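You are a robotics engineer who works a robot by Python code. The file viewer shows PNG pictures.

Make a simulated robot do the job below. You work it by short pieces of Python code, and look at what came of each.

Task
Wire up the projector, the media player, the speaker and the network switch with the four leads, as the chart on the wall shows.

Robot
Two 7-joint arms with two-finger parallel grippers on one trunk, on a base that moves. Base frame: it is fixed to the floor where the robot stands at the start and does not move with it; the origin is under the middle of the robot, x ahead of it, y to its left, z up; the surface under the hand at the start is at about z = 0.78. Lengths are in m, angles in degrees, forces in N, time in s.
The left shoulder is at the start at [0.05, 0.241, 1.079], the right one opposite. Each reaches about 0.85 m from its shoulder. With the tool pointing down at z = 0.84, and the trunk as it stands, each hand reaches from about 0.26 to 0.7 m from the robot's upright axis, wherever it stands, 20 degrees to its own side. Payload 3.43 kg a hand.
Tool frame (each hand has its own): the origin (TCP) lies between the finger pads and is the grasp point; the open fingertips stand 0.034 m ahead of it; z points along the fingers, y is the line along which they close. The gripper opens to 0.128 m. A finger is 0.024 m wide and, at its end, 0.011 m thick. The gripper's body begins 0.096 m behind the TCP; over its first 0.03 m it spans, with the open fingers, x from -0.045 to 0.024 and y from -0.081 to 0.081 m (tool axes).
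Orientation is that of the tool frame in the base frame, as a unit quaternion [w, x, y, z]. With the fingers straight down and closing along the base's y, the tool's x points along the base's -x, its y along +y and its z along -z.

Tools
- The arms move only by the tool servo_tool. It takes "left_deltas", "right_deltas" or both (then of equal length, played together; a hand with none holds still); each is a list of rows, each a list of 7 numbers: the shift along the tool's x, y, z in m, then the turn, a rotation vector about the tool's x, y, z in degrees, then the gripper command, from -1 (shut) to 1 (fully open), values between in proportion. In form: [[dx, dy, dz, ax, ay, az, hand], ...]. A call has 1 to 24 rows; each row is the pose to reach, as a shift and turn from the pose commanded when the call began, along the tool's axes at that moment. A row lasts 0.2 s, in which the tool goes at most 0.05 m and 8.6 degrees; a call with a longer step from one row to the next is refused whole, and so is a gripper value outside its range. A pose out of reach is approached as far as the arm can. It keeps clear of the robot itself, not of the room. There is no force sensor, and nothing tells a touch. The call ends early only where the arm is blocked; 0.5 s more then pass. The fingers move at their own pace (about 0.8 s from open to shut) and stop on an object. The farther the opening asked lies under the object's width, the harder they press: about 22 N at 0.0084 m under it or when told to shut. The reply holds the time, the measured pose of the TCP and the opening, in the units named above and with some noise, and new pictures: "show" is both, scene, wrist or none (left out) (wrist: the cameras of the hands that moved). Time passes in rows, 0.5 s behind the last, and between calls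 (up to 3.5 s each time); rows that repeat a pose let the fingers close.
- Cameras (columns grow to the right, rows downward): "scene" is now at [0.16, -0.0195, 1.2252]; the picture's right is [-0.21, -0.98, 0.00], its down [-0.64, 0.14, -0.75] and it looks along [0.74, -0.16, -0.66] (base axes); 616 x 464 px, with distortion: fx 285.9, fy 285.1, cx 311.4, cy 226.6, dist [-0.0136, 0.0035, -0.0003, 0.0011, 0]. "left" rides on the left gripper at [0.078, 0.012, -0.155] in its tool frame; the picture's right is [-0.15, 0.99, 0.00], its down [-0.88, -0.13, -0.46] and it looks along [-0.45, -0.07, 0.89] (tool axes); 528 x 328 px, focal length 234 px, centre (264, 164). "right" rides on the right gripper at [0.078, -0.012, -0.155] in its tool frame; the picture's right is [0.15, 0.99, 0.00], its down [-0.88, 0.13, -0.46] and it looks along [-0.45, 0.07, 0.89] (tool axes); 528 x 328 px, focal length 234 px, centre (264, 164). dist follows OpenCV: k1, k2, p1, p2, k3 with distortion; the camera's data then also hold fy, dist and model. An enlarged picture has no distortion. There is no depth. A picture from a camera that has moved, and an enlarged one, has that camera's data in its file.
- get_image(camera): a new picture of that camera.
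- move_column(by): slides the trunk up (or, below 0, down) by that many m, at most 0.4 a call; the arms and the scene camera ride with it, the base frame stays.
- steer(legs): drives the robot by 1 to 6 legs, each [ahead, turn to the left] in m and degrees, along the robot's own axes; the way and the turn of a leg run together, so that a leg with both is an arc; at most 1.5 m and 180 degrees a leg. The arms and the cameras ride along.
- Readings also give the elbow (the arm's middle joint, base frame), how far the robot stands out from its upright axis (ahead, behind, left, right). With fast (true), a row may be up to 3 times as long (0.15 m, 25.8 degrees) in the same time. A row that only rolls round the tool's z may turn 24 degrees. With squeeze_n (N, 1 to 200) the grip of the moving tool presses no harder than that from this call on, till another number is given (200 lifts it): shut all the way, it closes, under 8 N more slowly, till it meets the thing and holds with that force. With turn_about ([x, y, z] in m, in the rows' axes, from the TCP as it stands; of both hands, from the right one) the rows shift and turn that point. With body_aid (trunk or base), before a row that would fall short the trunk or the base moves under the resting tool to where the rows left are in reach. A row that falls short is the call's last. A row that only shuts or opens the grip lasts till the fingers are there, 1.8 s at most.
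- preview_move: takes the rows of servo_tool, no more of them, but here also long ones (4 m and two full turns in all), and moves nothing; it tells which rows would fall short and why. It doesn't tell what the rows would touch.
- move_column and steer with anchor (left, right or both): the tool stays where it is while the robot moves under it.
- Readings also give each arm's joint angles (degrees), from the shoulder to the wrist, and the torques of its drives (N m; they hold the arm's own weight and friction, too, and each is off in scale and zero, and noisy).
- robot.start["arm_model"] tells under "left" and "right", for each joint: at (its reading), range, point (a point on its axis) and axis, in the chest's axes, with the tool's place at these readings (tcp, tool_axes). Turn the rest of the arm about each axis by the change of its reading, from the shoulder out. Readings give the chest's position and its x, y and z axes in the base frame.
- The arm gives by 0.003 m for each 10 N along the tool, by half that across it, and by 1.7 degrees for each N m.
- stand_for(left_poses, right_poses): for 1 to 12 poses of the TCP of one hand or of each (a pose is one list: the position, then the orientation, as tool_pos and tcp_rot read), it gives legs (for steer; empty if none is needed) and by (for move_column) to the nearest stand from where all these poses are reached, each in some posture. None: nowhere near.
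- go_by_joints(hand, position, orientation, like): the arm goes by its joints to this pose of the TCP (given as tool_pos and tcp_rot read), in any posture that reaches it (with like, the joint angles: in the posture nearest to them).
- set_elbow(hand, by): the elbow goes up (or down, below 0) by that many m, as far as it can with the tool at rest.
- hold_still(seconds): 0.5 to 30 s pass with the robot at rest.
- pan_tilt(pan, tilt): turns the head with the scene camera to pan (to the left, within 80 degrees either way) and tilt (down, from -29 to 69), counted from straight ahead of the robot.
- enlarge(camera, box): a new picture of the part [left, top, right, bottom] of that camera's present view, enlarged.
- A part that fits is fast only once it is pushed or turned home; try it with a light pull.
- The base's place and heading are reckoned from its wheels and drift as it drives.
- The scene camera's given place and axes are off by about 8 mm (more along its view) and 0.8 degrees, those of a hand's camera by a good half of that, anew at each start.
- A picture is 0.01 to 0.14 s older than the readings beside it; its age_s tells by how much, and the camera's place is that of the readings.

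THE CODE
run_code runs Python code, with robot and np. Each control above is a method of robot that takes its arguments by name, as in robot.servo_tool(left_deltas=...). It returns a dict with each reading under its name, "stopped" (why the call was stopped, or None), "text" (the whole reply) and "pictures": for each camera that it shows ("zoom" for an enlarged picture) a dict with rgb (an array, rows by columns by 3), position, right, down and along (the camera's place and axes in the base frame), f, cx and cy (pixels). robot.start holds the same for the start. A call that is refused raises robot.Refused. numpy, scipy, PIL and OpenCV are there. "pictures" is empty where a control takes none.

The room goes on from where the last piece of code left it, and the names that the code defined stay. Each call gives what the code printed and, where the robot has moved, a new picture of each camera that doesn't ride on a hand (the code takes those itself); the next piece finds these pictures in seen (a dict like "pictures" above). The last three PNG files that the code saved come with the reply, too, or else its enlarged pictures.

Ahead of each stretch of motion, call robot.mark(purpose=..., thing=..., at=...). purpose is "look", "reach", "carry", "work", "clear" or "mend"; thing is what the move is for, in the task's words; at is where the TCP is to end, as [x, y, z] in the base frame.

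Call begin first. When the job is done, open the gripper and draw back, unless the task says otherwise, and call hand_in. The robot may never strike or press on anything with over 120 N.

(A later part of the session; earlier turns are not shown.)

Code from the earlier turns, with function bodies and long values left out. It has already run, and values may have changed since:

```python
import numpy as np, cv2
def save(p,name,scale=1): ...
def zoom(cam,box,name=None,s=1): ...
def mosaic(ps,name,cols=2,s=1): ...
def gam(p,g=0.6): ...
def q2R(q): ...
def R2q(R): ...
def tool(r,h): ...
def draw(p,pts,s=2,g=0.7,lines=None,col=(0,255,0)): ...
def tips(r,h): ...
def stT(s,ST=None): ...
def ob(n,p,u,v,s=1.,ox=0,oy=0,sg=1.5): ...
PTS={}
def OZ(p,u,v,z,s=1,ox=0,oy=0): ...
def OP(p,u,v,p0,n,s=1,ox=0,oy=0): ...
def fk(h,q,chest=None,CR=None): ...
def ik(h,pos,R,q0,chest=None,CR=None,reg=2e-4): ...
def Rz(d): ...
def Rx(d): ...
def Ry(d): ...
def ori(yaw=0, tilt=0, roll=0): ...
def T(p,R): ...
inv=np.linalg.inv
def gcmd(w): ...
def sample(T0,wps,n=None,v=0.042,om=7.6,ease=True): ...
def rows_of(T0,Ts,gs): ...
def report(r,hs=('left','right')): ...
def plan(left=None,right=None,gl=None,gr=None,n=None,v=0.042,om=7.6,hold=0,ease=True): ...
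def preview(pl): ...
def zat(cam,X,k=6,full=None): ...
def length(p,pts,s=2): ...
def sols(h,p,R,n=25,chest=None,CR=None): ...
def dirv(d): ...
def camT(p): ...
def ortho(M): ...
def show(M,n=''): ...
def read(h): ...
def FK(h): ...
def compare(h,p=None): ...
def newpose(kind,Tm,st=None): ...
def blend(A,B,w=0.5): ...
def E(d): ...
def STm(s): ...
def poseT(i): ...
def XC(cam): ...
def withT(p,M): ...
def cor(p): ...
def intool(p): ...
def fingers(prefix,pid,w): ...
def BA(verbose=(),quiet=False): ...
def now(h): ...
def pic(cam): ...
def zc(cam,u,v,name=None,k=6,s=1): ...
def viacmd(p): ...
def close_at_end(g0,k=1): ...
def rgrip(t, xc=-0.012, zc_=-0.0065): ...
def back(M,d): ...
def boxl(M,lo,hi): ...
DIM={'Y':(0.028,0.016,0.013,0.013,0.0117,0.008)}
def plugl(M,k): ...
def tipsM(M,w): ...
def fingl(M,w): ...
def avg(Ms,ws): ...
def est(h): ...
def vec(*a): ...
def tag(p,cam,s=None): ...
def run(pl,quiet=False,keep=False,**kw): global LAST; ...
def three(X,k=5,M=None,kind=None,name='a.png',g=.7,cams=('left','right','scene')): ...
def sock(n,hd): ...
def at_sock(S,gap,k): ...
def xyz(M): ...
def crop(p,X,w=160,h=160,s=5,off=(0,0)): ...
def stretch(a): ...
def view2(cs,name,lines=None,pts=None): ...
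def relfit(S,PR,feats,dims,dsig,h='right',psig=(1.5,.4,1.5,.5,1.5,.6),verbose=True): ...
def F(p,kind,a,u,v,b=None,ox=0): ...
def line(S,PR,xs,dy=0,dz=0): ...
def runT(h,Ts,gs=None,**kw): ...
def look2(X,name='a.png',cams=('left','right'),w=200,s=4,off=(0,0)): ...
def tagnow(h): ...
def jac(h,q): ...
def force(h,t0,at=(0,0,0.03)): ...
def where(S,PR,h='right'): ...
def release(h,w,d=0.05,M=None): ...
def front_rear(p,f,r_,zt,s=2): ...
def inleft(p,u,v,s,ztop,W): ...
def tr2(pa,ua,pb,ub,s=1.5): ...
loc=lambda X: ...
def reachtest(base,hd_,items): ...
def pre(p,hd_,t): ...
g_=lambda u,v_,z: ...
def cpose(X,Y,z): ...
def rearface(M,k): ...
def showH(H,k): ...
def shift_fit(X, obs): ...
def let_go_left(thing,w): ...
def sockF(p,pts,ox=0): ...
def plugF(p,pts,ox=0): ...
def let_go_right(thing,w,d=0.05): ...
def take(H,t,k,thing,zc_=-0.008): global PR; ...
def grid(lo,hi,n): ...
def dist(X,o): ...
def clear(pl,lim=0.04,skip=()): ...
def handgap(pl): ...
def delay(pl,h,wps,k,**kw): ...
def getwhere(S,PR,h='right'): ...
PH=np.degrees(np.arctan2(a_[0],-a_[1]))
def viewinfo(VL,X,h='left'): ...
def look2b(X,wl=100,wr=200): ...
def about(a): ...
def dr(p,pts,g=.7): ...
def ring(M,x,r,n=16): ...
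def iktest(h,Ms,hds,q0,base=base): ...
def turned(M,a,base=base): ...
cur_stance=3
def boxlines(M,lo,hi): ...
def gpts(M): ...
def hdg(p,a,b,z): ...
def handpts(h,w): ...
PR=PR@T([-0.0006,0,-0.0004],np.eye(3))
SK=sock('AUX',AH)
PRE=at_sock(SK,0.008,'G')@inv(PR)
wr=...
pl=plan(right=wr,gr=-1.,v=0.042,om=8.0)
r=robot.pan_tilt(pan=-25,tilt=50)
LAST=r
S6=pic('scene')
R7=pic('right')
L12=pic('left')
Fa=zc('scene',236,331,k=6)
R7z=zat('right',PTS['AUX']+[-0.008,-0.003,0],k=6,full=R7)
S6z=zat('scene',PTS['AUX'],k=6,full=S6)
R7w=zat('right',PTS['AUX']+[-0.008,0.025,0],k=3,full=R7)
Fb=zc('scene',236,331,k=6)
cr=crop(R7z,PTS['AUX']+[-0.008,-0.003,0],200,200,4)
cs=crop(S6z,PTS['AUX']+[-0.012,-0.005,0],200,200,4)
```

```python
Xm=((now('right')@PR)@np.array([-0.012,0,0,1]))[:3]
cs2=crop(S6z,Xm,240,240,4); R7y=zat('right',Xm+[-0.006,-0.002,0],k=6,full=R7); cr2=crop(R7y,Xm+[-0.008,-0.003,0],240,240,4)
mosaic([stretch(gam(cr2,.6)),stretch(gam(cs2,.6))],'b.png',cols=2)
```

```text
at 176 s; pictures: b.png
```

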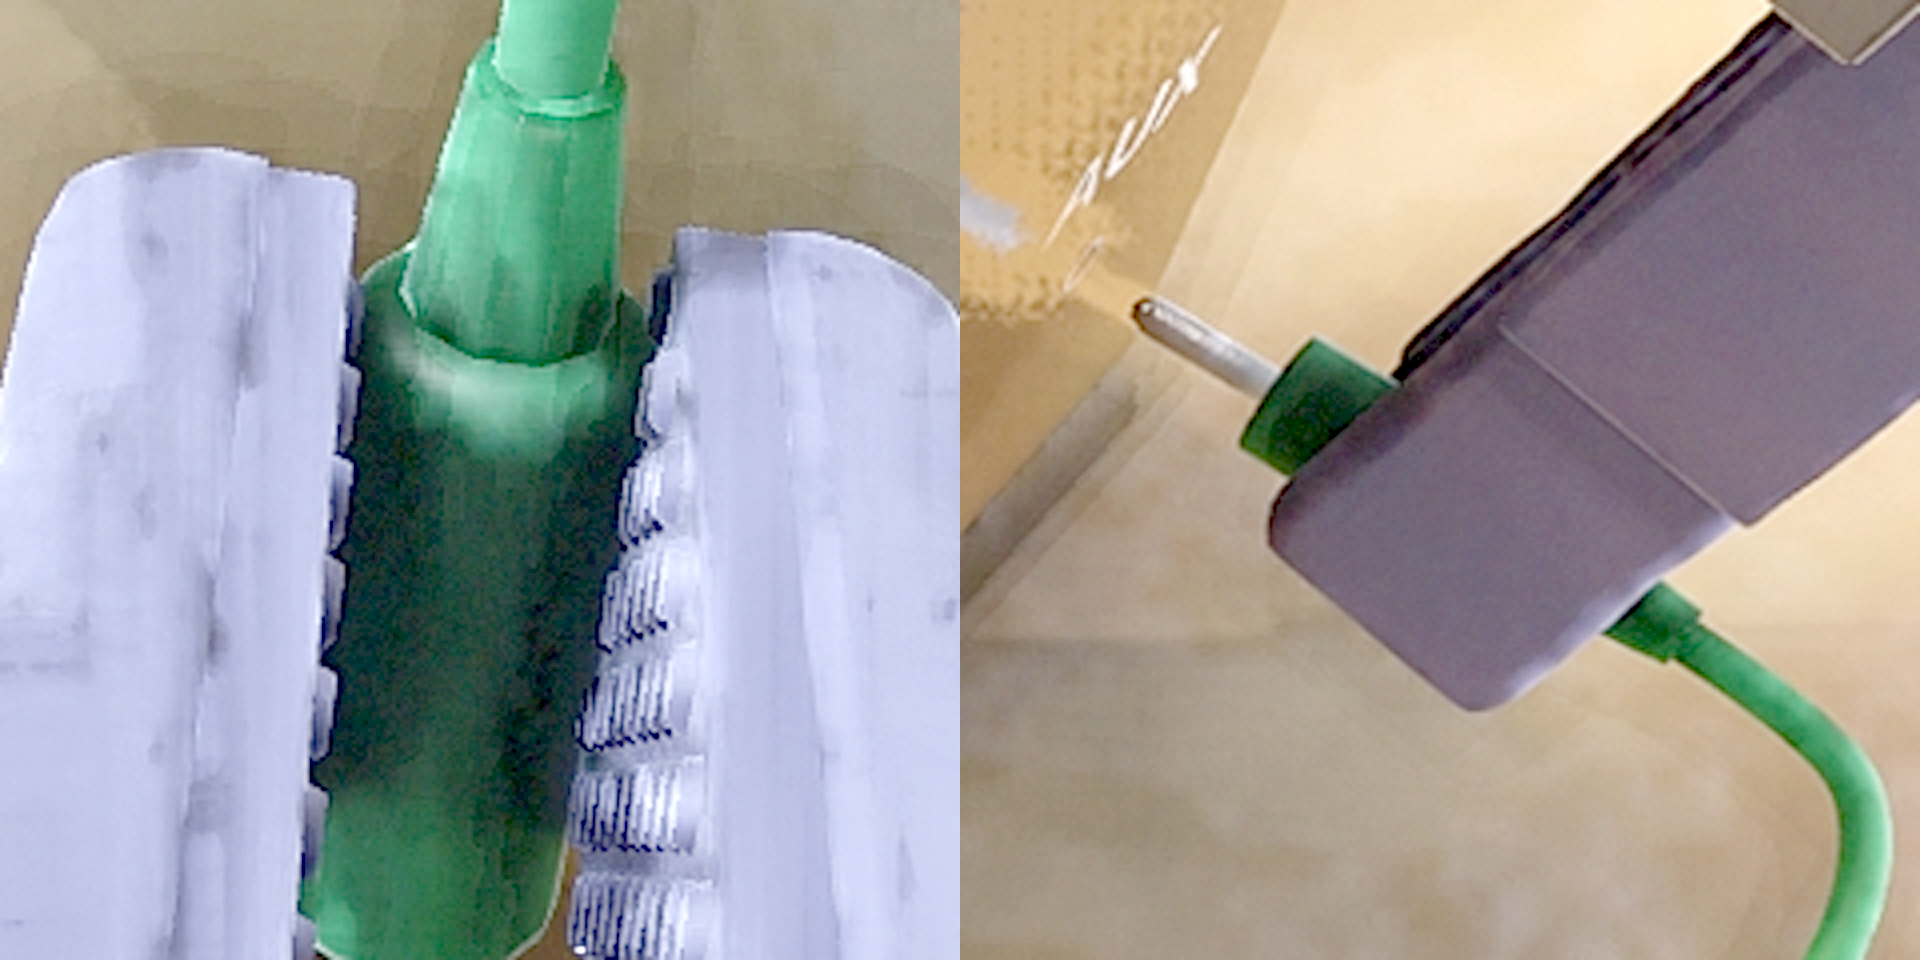

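```python
print([p['pid'] for p in (cr,cr2,R7w,cs,cs2)])
dims=dict(s=0.0138,r=0.00175,bo=0.038,L=0.0275,m=0.06,zb=0.0478); dsig=dict(s=.4,r=.05,bo=1,L=.6,m=.4,zb=1)
feats=[F(cr,'S','(0,0,0)',379,503),F(cr,'P','(s-r,0,0)',402,372),F(cr,'P','(0,0,0)',417,250,'(s,0,0)'),
 F(cr2,'P','(-bo,0,0)',550,68),F(cr2,'P','(-L,0,0)',510,300),
 F(R7w,'S','(0,m,0)',728/2,338/2),F(R7w,'S','(0,0,-zb)',560/2,165/2,'(0,.06,-zb)'),F(R7w,'S','(0,0,-zb)',850/2,204/2,'(0,.06,-zb)'),F(R7w,'S','(0,0,-zb)',230/2,120/2,'(0,.06,-zb)'),
 F(cs2,'S','(0,0,0)',1086,264,ox=960),F(cs2,'P','(s-r,0,0)',1149,314,ox=960),F(cs2,'P','(0,0,0)',1276,388,ox=960),F(cs2,'P','(-bo,0,0)',1683,637,ox=960)]
SK1,PR1,d1,W1_=relfit(SK,PR,feats,dims,dsig)
print((inv(SK)@SK1)[:3,3]*1000)
```

```text
[101, 101, 101, 100, 100]
res [-0.1  1.1 -0.6 -0.3  1.2 -0.1  0.2 -0.4  0.2  0.  -0.6  0.4 -0.3  0.5 -0.5 -0.3  0.3 -0.4  0.1  0.3  0.1  0.5]
{'s': np.float64(14.0), 'r': np.float64(1.75), 'bo': np.float64(38.11), 'L': np.float64(28.07), 'm': np.float64(60.03), 'zb': np.float64(40.95)}
PR change [ 0.73  0.04 -1.5   0.   -1.13 -0.26] S change [-1.12 -0.05 -0.03  0.03 -0.07 -0.02]
shoulder in socket frame [-5.09 -0.04 -1.1  -0.04 -1.03 -0.24] +- [0.41 0.19 0.47 0.55 0.61 0.28]
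[-2.187   0.0122 -0.1103]
at 176 s; pictures: none, as the robot has not moved
```

```python
SK,PR=SK1,PR1; DIM['G']=(0.028,0.012,0.012,0.014,0.0035,0.0035)
robot.mark(purpose='work',thing='green lead, first plug into speaker AUX',at=xyz(line(SK,PR,[0])[0]))
runT('right',line(SK,PR,[-0.0175,-0.0152]),keep=True); where(SK,PR)
tq0=np.array(LAST['right_joint torques'])
def lookA(X,side='scene',name='b.png',w=160,s=5):
    a=zat('right',X,k=6); b=zat(side,X,k=6)
    ca=crop(a,X,w,w,s); cb=crop(b,X,w,w,s)
    mosaic([stretch(gam(ca,.6)),stretch(gam(cb,.6))],name,cols=2); return ca,cb
ca,cb=lookA((SK@np.array([-0.005,0,0,1]))[:3])
```

```text
t 177.2 rows 2 stopped None
  right [0.425, -0.6922, 0.8595] w 0.0106 q [107.9, 95.0, -121.4, 123.2, 79.4, -66.5, 8.0] tq [5.23, -3.74, 7.33, 1.34, -0.1, 0.09, -0.01]
  read-cmd(tool) [-2.1906  0.9147  0.9786] [-0.048  -0.0157 -0.0934]
  fk-cmd(tool)   [-2.4892  0.4166 -0.4769] [-0.0595 -0.1799 -0.1735]
plug in socket frame [-12.8    0.64   0.71] [ 0.02 -0.14  0.16]
at 177 s; pictures: scene, b.png
```

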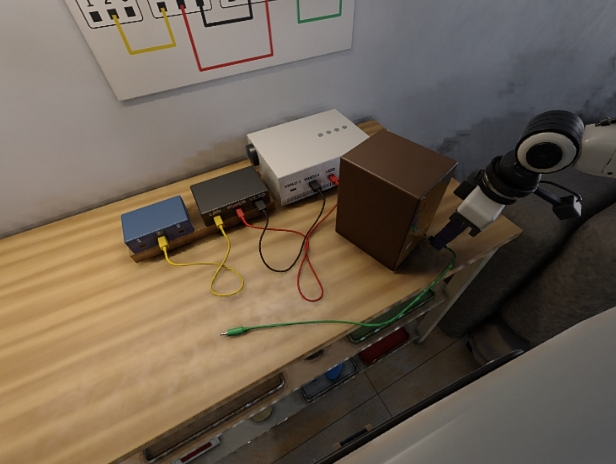

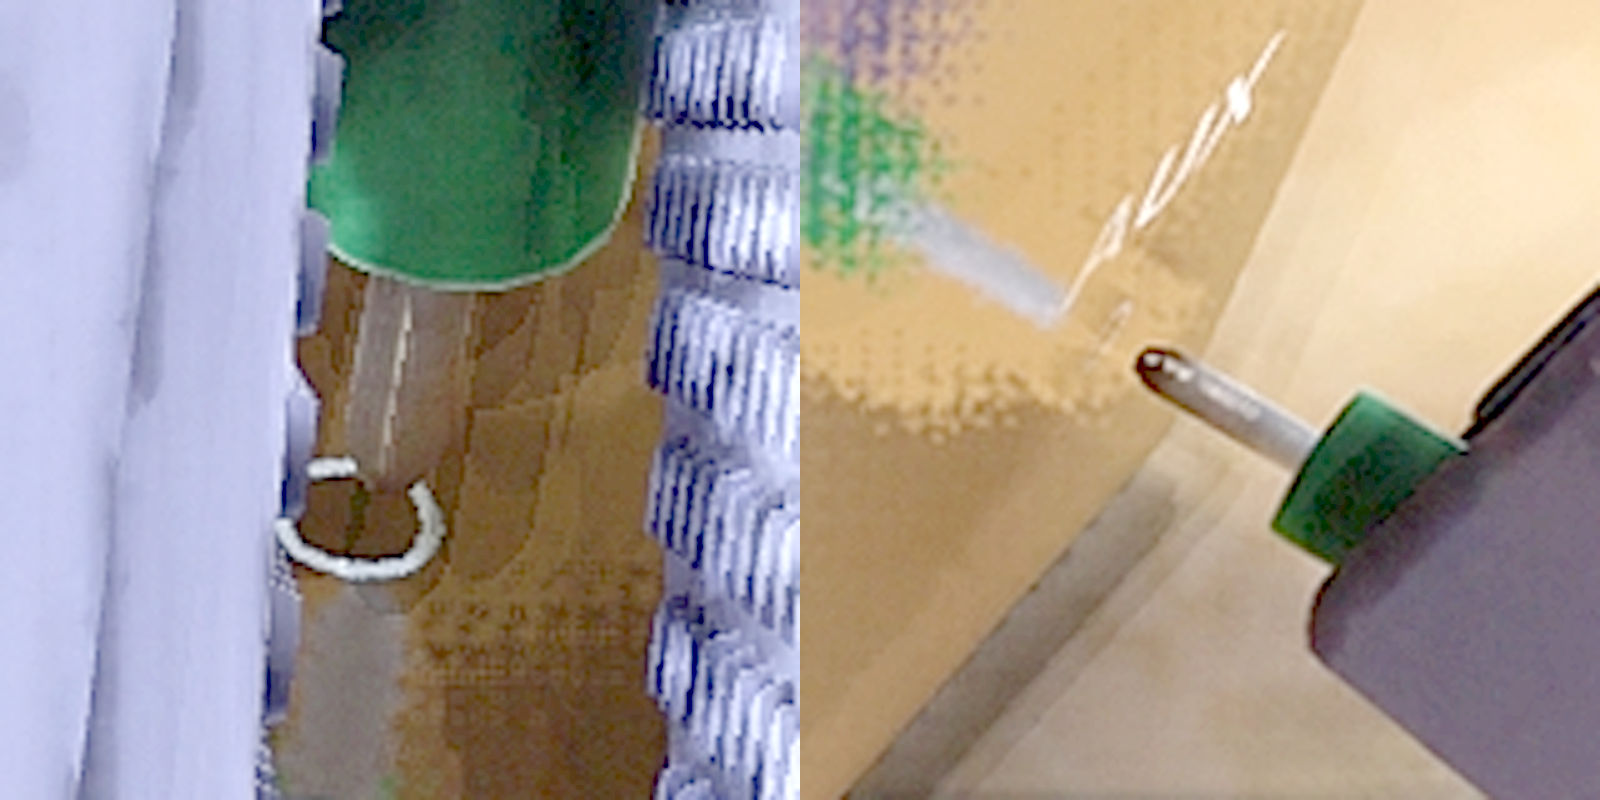

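```python
dims=dict(s=0.014,r=0.00175); dsig=dict(s=.1,r=.05)
feats=[F(ca,'S','(0,0,0)',360,518),F(ca,'P','(s-r,0,0)',394,440),F(ca,'P','(0,0,0)',417,290,'(s,0,0)'),
 F(cb,'S','(0,0,0)',1110,331,ox=800),F(cb,'P','(s-r,0,0)',1159,368,ox=800),F(cb,'P','(0,0,0)',1318,462,ox=800)]
SK1,PR1,d1,W1_=relfit(SK,PR,feats,dims,dsig,psig=(.3,.15,.3,.2,.3,.2))
print((inv(SK)@SK1)[:3,3]*1000)
```

```text
res [-0.   0.2 -0.4  0.   0.4  0.3  0.6 -0.  -0.2 -0.2 -0.2]
{'s': np.float64(13.99), 'r': np.float64(1.75)}
PR change [-0.16  0.01 -0.1   0.    0.01  0.01] S change [ 0.7  -0.37 -0.14  0.    0.   -0.  ]
shoulder in socket frame [-2.17  0.59  0.25  0.    0.01  0.02] +- [0.37 0.17 0.43 0.32 0.39 0.47]
[ 0.8042 -0.5745 -0.3533]
at 177 s; pictures: none, as the robot has not moved
```

```python
SK,PR=SK1,PR1
runT('right',line(SK,PR,[-0.0145,-0.012,-0.009]),keep=True); where(SK,PR); print(force('right',tq0))
ca,cb=lookA((SK@np.array([-0.005,0,0,1]))[:3])
```

```text
t 178.0 rows 3 stopped None
  right [0.4295, -0.6913, 0.8599] w 0.0106 q [107.6, 93.6, -121.4, 122.4, 79.7, -66.2, 8.6] tq [6.23, -3.78, 7.64, 1.9, 0.06, 0.49, -0.07]
  read-cmd(tool) [ 0.2379  0.6927 -0.245 ] [-0.099   0.2167 -0.1063]
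  fk-cmd(tool)   [ 0.1396  0.4894 -0.3866] [-0.0818  0.1051 -0.105 ]
plug in socket frame [-9.32  0.63  0.25] [0.06 0.13 0.12]
[0.8066 1.2863 0.8095]
at 178 s; pictures: scene, b.png
```

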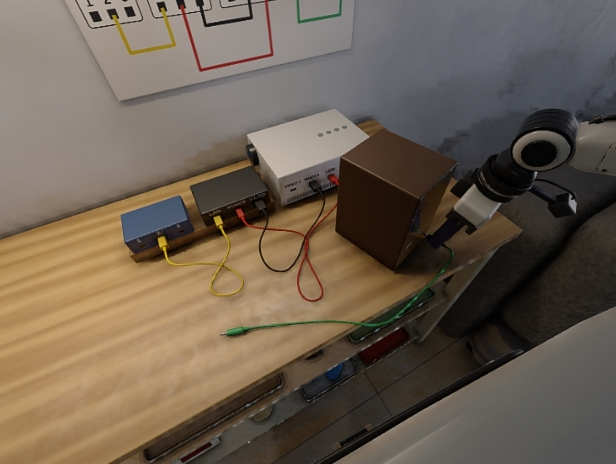

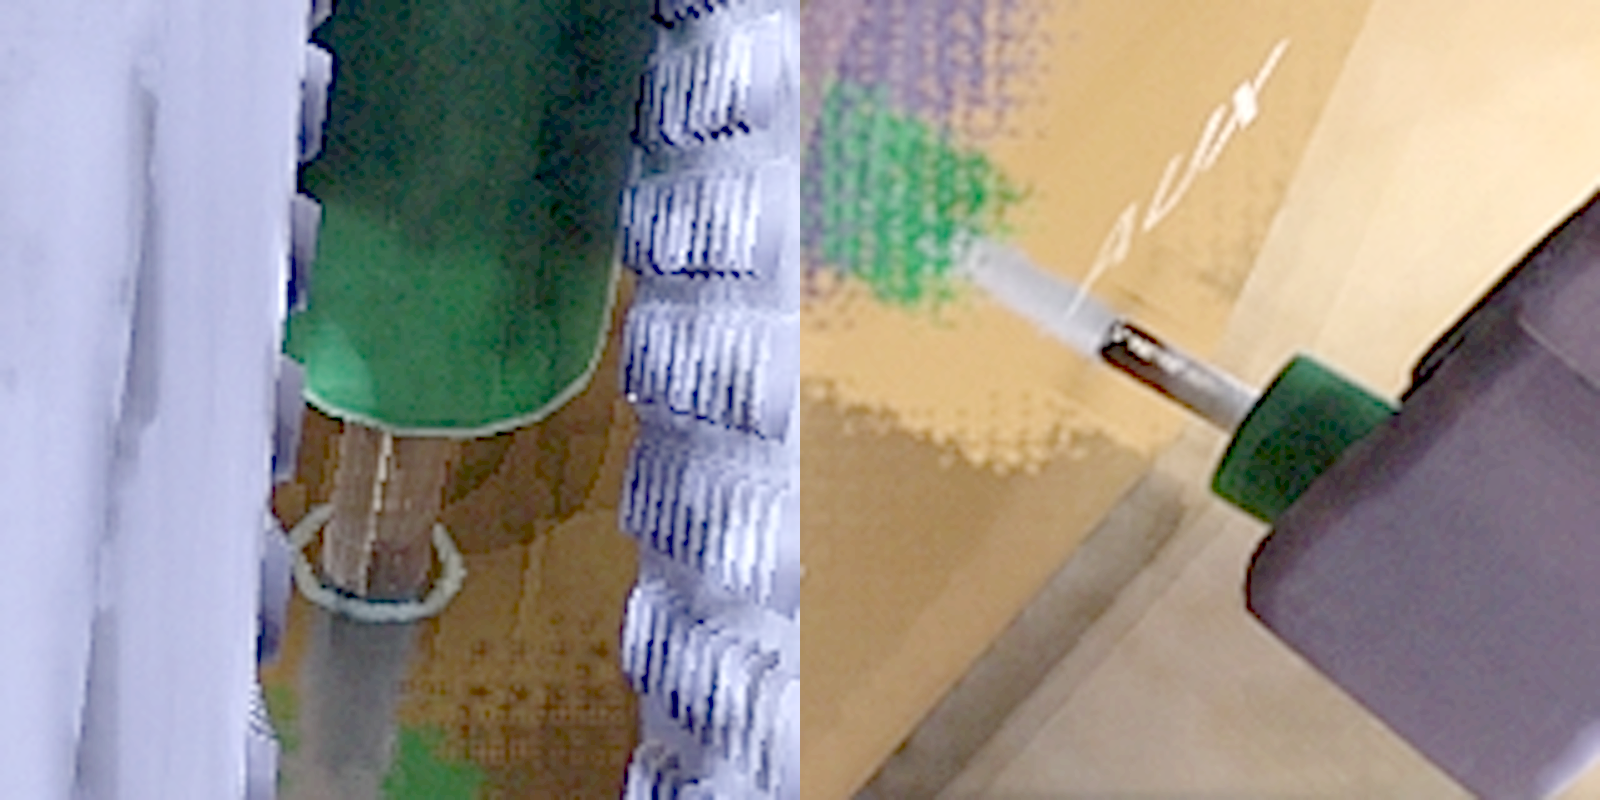

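```python
Sref=zat('scene',PTS['MIC'],k=6)
runT('right',line(SK,PR,[-0.0055,-0.002,0.001,0.004]),keep=True); where(SK,PR); print(force('right',tq0))
ca,cb=lookA((SK@np.array([-0.005,0,0,1]))[:3])
Sn=zat('scene',PTS['MIC'],k=6); mosaic([gam(Sref,.6),gam(Sn,.6)],'c.png',cols=2,s=1.3)
```

```text
t 179.1 rows 4 stopped None
  right [0.4377, -0.6891, 0.8589] w 0.0106 q [107.2, 90.7, -121.4, 120.7, 80.6, -66.1, 9.6] tq [9.1, -6.13, 9.96, 1.19, -0.26, 3.13, -0.08]
  read-cmd(tool) [ 4.9181 -0.2381 -0.2754] [-0.1996  0.8953  0.1535]
  fk-cmd(tool)   [ 4.7762 -0.1936  0.3254] [-0.1276  0.9567 -0.0391]
plug in socket frame [-1.2  -0.13 -1.67] [0.14 0.94 0.02]
[10.7752  5.5215 -1.9582]
at 179 s; pictures: scene, b.png, c.png
```

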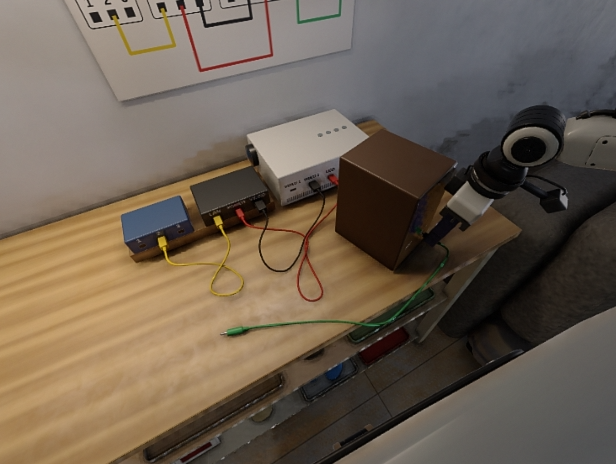

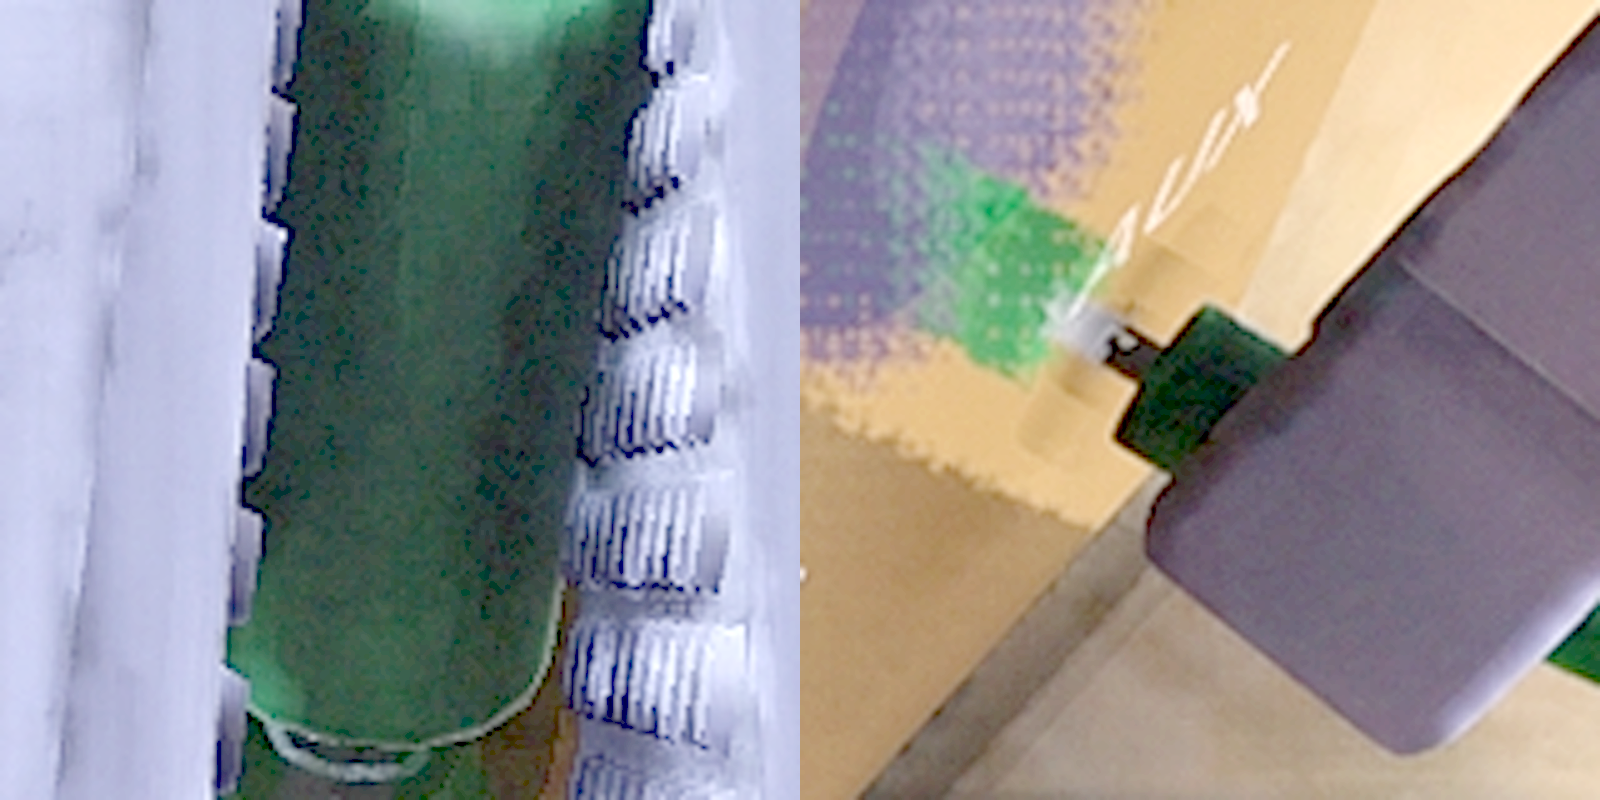

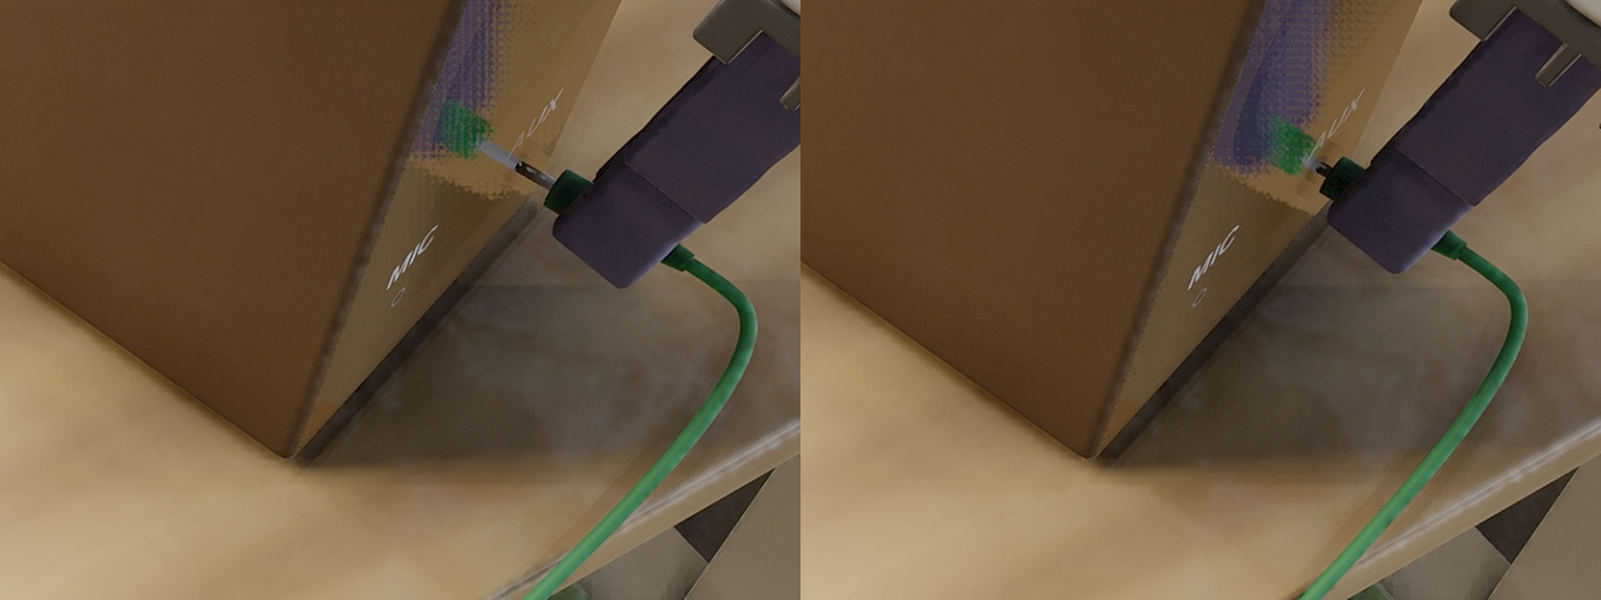

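```python
Xb=(now('right')@np.array([-0.045,0,-0.12,1]))[:3]
Sx=zat('scene',Xb,k=5); save(gam(Sx,.55),'a.png',2)
```

```text
at 179 s; pictures: a.png
```

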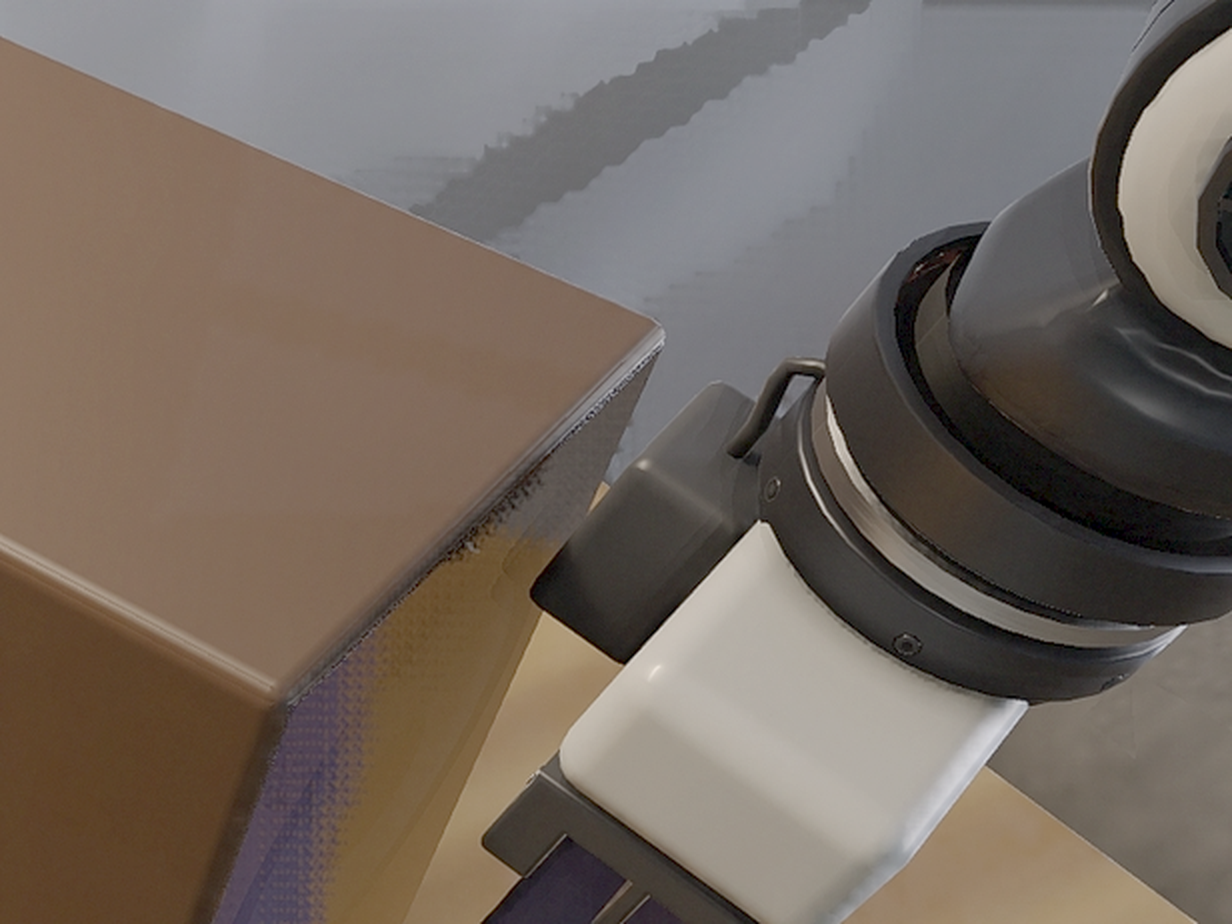

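```python
def lineP(xs,ps,dz=0): return [SK@T([x,0,dz*abs(p_)],Ry(p_))@inv(PR) for x,p_ in zip(xs,ps)]
runT('right',lineP([0.0065,0.009],[-0.9,-1.3],0.0006),keep=True); where(SK,PR); print(force('right',tq0))
ca,cb=lookA((SK@np.array([-0.005,0,0,1]))[:3])
Sn=zat('scene',PTS['MIC'],k=6); mosaic([gam(Sref,.6),gam(Sn,.6)],'c.png',cols=2,s=1.3)
```

```text
t 179.8 rows 2 stopped None
  right [0.4412, -0.6883, 0.8576] w 0.0106 q [107.0, 90.6, -121.3, 120.5, 80.5, -65.2, 9.8] tq [10.35, -6.5, 11.69, 0.9, -0.53, 3.58, -0.02]
  read-cmd(tool) [ 5.9668 -0.7706  0.8756] [-0.3226  1.5808  0.1501]
  fk-cmd(tool)   [ 5.2544 -0.7538  0.2035] [-0.1379  1.4777  0.1955]
plug in socket frame [ 2.97 -0.72 -1.61] [ 0.22  0.2  -0.14]
[12.2083  5.1698  1.4194]
at 180 s; pictures: scene, b.png, c.png
```

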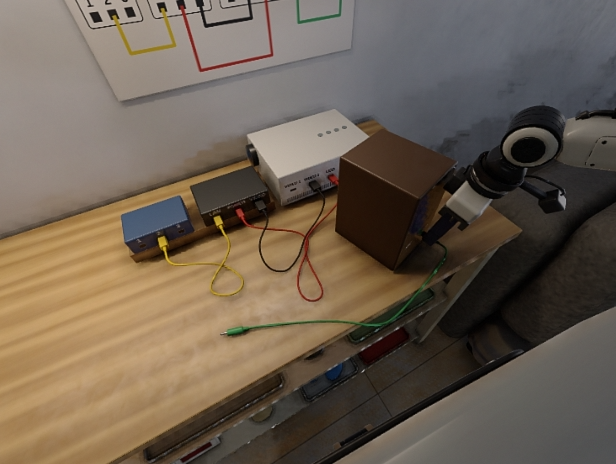

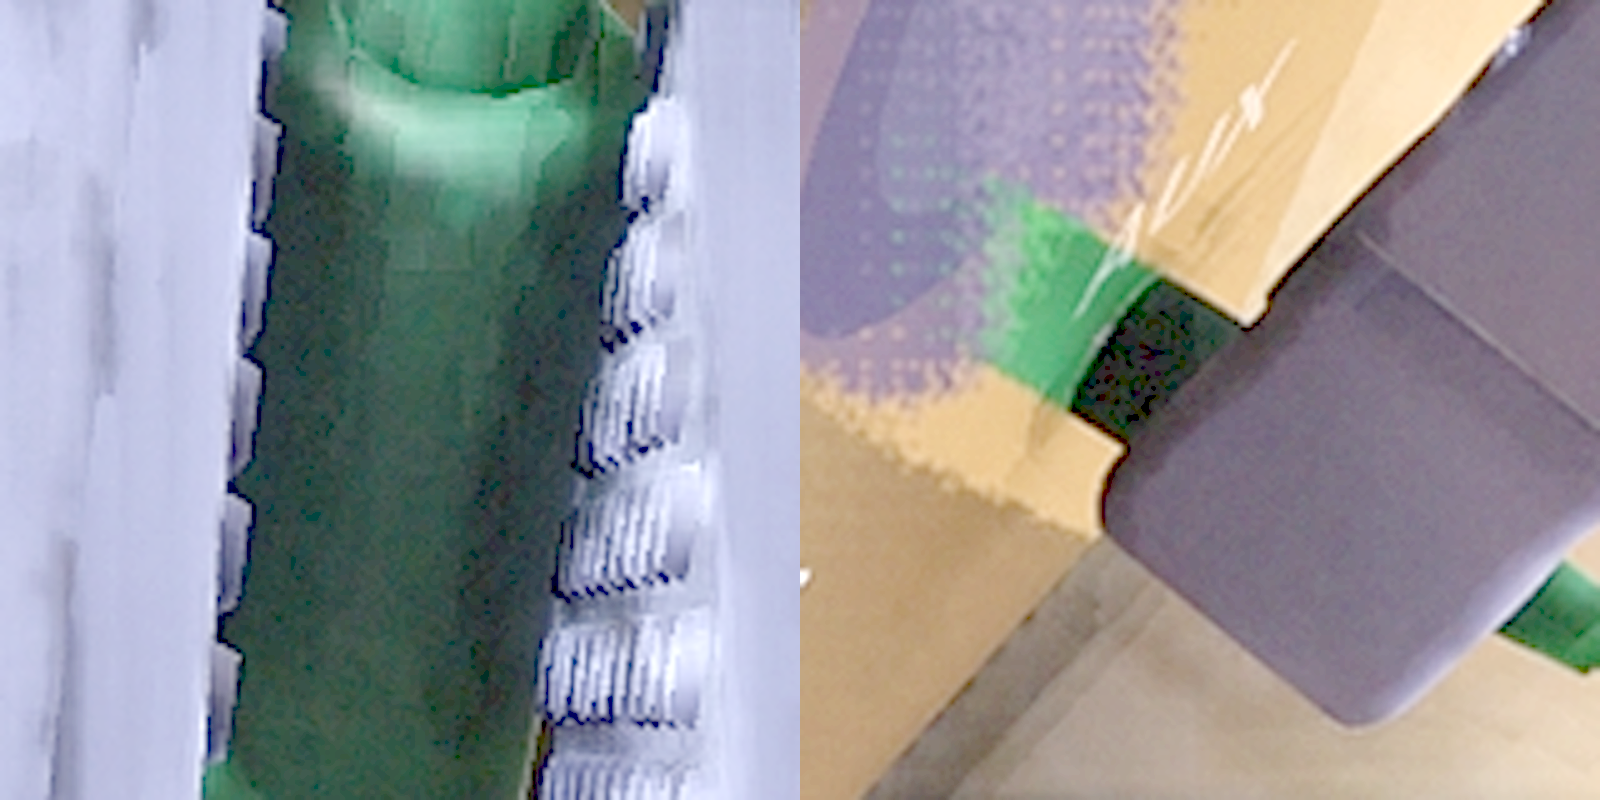

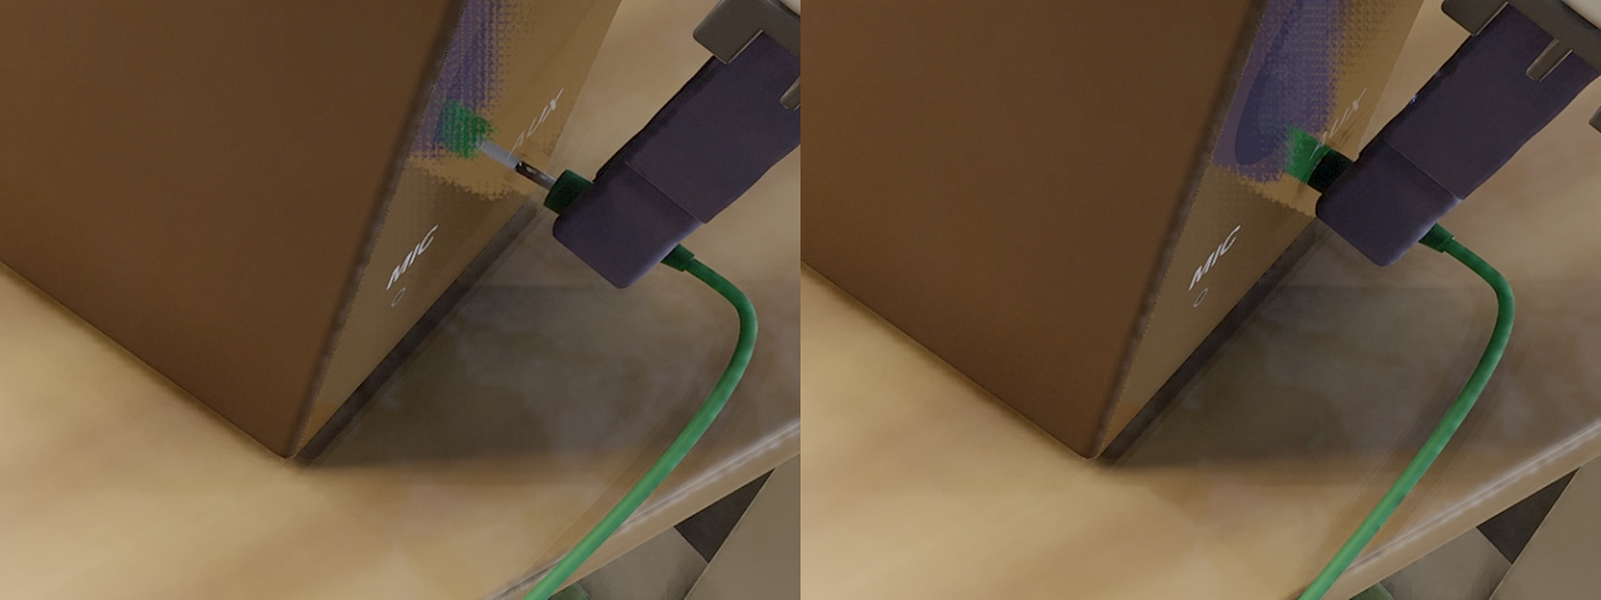

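```python
cb0=cb
runT('right',lineP([0.011],[-1.6],0.0006),keep=True); where(SK,PR); print(force('right',tq0))
b=zat('scene',SK[:3,3],k=6); cb=crop(b,(SK@np.array([-0.005,0,0,1]))[:3],160,160,5)
mosaic([stretch(gam(cb0,.6)),stretch(gam(cb,.6))],'b.png',cols=2)
```

```text
t 180.3 rows 1 stopped None
  right [0.4411, -0.6881, 0.8576] w 0.0106 q [106.9, 90.6, -121.3, 120.9, 79.9, -65.1, 10.5] tq [10.91, -6.22, 11.95, 1.32, -0.64, 4.3, -0.04]
  read-cmd(tool) [ 7.7724 -0.5397  0.419 ] [0.0829 1.7164 0.3263]
  fk-cmd(tool)   [ 7.1782 -0.0632 -0.1561] [0.1671 1.6243 0.3027]
plug in socket frame [ 2.97 -0.41 -1.63] [-0.08  0.05 -0.33]
[15.0705  6.5315 -0.2552]
at 180 s; pictures: scene, b.png
```

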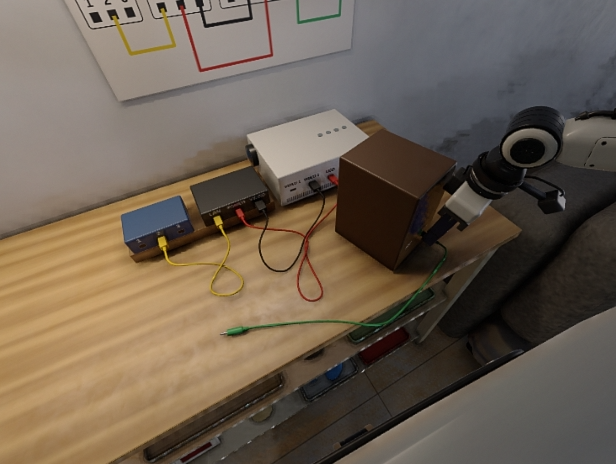

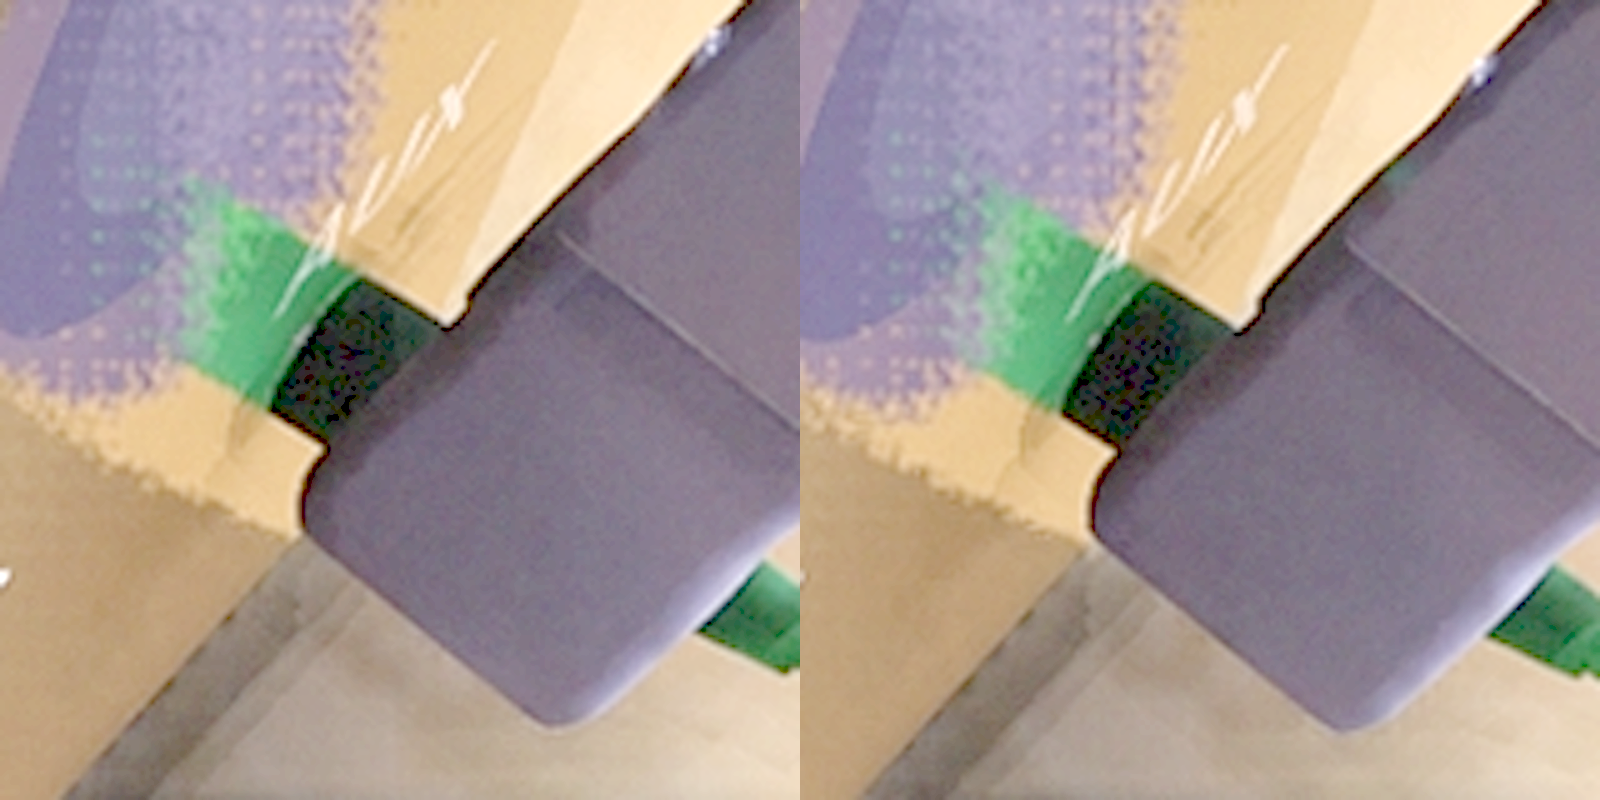

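```python
SK=SK@T([0.0025,0,-0.0007],np.eye(3))
runT('right',lineP([0.002,-0.0022],[-0.3,0.2]),keep=True); where(SK,PR); print(force('right',tq0))
b=zat('scene',SK[:3,3],k=6); cb=crop(b,(SK@np.array([-0.0075,0,0.0007,1]))[:3],160,160,5)
mosaic([stretch(gam(cb0,.6)),stretch(gam(cb,.6))],'b.png',cols=2)
```

```text
t 181.2 rows 2 stopped None
  right [0.4411, -0.6885, 0.8578] w 0.0106 q [106.6, 91.4, -120.8, 120.9, 80.4, -65.0, 9.2] tq [5.61, -1.71, 7.1, 0.44, -0.23, -0.8, -0.04]
  read-cmd(tool) [-1.766  -0.9537  1.7554] [-0.2599 -0.3744 -0.1105]
  fk-cmd(tool)   [-2.1815 -1.8492  1.3443] [-0.2606 -0.3612 -0.0642]
plug in socket frame [ 0.36 -1.42 -0.79] [ 0.24 -0.16  0.13]
[-3.2573 -2.6016  2.8274]
at 181 s; pictures: scene, b.png
```

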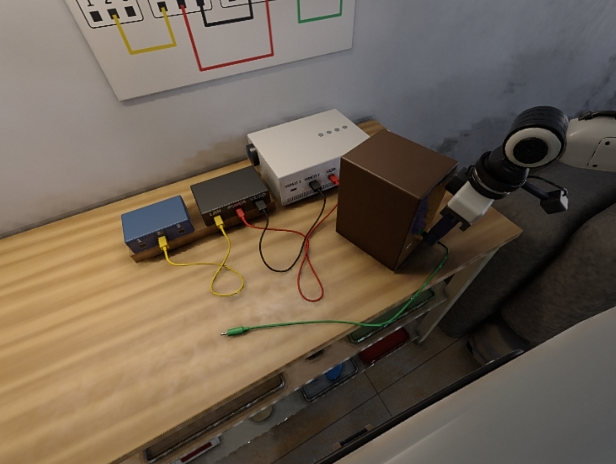

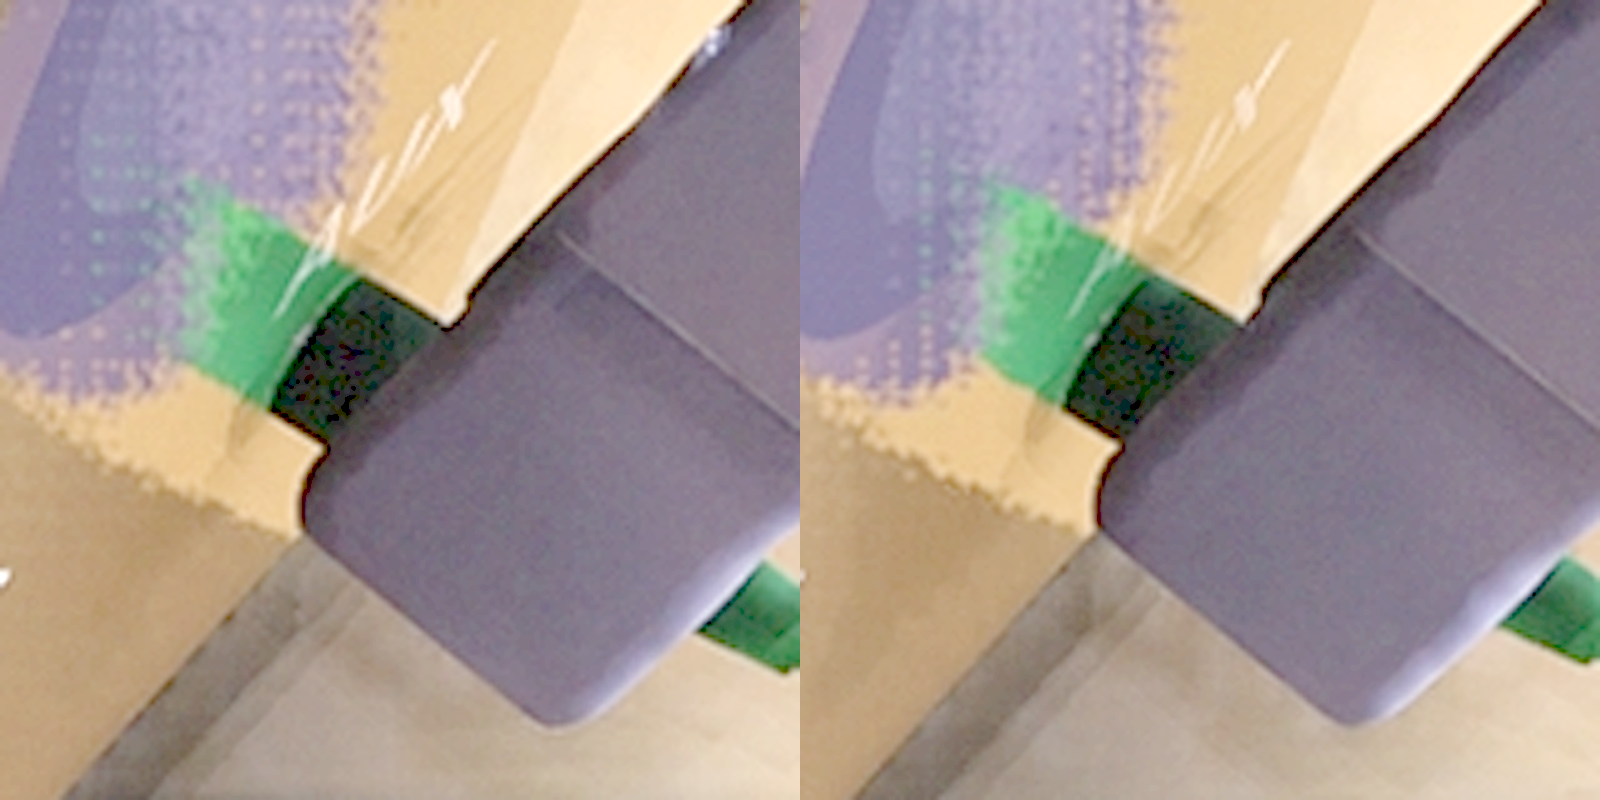

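```python
Fc=zc('scene',236,331,k=6); save(gam(Fc,.8),'a.png',1.2)
tip=OZ(Fc,257,302,0.785,1.2); bo=OZ(Fc,462,256,0.785,1.2); hd2=np.degrees(np.arctan2(*(tip-bo)[1::-1])); print(tip,bo,hd2,np.linalg.norm(tip-bo))
PG2=T(tip-0.014*Rz(hd2)[:,0],Rz(hd2))
base=(STm(cur_stance)@np.r_[LAST['chest position'],1])[:3]; print(base,LAST['robot x, y, heading'])
SS=sock('SOUND',PH)
for t in (0,3,6):
    G_=rgrip(t,-0.006,-0.0055+0.024*np.sin(np.radians(t)))
    for hd_ in (8,14,18):
        out=[]
        for gap in (0.02,-0.014,-0.024):
            M=at_sock(SS,gap,'G')@G_; q,e=ik('right',M[:3,3],M[:3,:3],np.array([87,35,-85,70,90,-75,10.]),base,Rz(hd_)); out.append((q.round(0),round(e,1)))
        print(t,hd_,out[1],out[2][0][3],out[2][1])
    for gap in (0.03,0.008,-0.014):
        M=at_sock(SS,gap,'G')@G_; P=handpts('right',0.028)
        print('  gap',gap,{k:round(dist(p@M[:3,:3].T+M[:3,3],'speaker').min()*1000) for k,p in P.items()})
```

```text
[ 0.4593 -0.2282  0.785 ] [ 0.4485 -0.2789  0.785 ] 78.0621753560299 0.05184641227713468
[ 0.0738 -0.2824  1.1599] [0.0661, -0.2903, -0.2]
0 8 (array([ 82.,  46., -89.,  43.,  90., -83.,   1.]), np.float64(0.0)) 36.0 0.0
0 14 (array([ 81.,  59., -89.,  53.,  91., -82.,   4.]), np.float64(0.0)) 48.0 0.0
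0 18 (array([ 81.,  67., -90.,  58.,  91., -81.,   6.]), np.float64(0.0)) 54.0 0.0
  gap 0.03 {'tip': 27, 'finger': 21, 'body': 6, 'box': 56, 'wrist': 16, 'cam': 26}
  gap 0.008 {'tip': 44, 'finger': 41, 'body': 27, 'box': 76, 'wrist': 30, 'cam': 32}
  gap -0.014 {'tip': 65, 'finger': 62, 'body': 49, 'box': 97, 'wrist': 46, 'cam': 39}
3 8 (array([ 82.,  50., -89.,  50.,  89., -80.,   4.]), np.float64(0.0)) 45.0 0.0
3 14 (array([ 81.,  62., -89.,  59.,  90., -79.,   7.]), np.float64(0.0)) 55.0 0.0
3 18 (array([ 81.,  70., -90.,  64.,  91., -78.,   8.]), np.float64(0.0)) 60.0 0.0
  gap 0.03 {'tip': 26, 'finger': 17, 'body': -2, 'box': 48, 'wrist': 10, 'cam': 22}
  gap 0.008 {'tip': 43, 'finger': 34, 'body': 18, 'box': 68, 'wrist': 26, 'cam': 28}
  gap -0.014 {'tip': 63, 'finger': 55, 'body': 40, 'box': 88, 'wrist': 39, 'cam': 35}
6 8 (array([ 82.,  54., -89.,  56.,  88., -76.,   7.]), np.float64(0.0)) 52.0 0.0
6 14 (array([ 81.,  66., -89.,  64.,  89., -75.,   9.]), np.float64(0.0)) 60.0 0.0
6 18 (array([ 80.,  73., -90.,  68.,  90., -74.,  10.]), np.float64(0.0)) 65.0 0.0
  gap 0.03 {'tip': 26, 'finger': 14, 'body': -7, 'box': 41, 'wrist': 8, 'cam': 18}
  gap 0.008 {'tip': 42, 'finger': 28, 'body': 10, 'box': 59, 'wrist': 19, 'cam': 25}
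  gap -0.014 {'tip': 62, 'finger': 49, 'body': 31, 'box': 79, 'wrist': 33, 'cam': 31}
at 181 s; pictures: a.png
```

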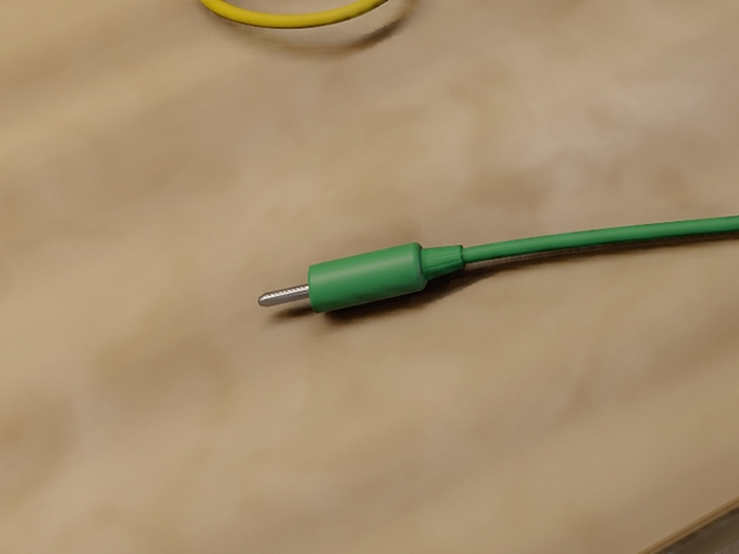

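```python
TG=1.0
G2=rgrip(TG,-0.0055,-0.0053+0.024*np.sin(np.radians(TG)))
HV2=T([0,0,0.05],np.eye(3))@PG2@G2
axis=np.array([0.0735,-0.2826,0]); HVp=turned(HV2,-12.5,axis); print(xyz(HV2),xyz(HVp))
M=line(SK,PR,[0])[0]; g=gcmd(0.027)
rel=[M,M]
wr=[back(M,0.05),T([0.385,-0.655,0.955],ori(32,13)),T([0.378,-0.55,0.965],ori(48,9)),T([0.42,-0.42,0.93],ori(60,4)),HVp]
Ts,_=sample(M,wr,None,0.045,8.0)
Ts=rel+Ts; gs=[-1.]+[g]*(len(Ts)-1)
pl={'right':(Ts,gs,rows_of(now('right'),Ts,gs))}
preview(pl); clear(pl,lim=0.03)
```

```text
[0.45261888281505047, -0.25958503734497207, 0.8639042505125648] [0.44861360114795784, -0.3421869284890162, 0.8639042505125648]
14 rows: every row is in reach
right clear: {('tip', 'speaker'): (6, 2), ('finger', 'speaker'): (11, 2), ('body', 'speaker'): (23, 1), ('box', 'speaker'): (4, 1), ('wrist', 'speaker'): (21, 1)} q [  97.   23. -109.  112.   90.  -71.   22.]
at 181 s; pictures: scene
```

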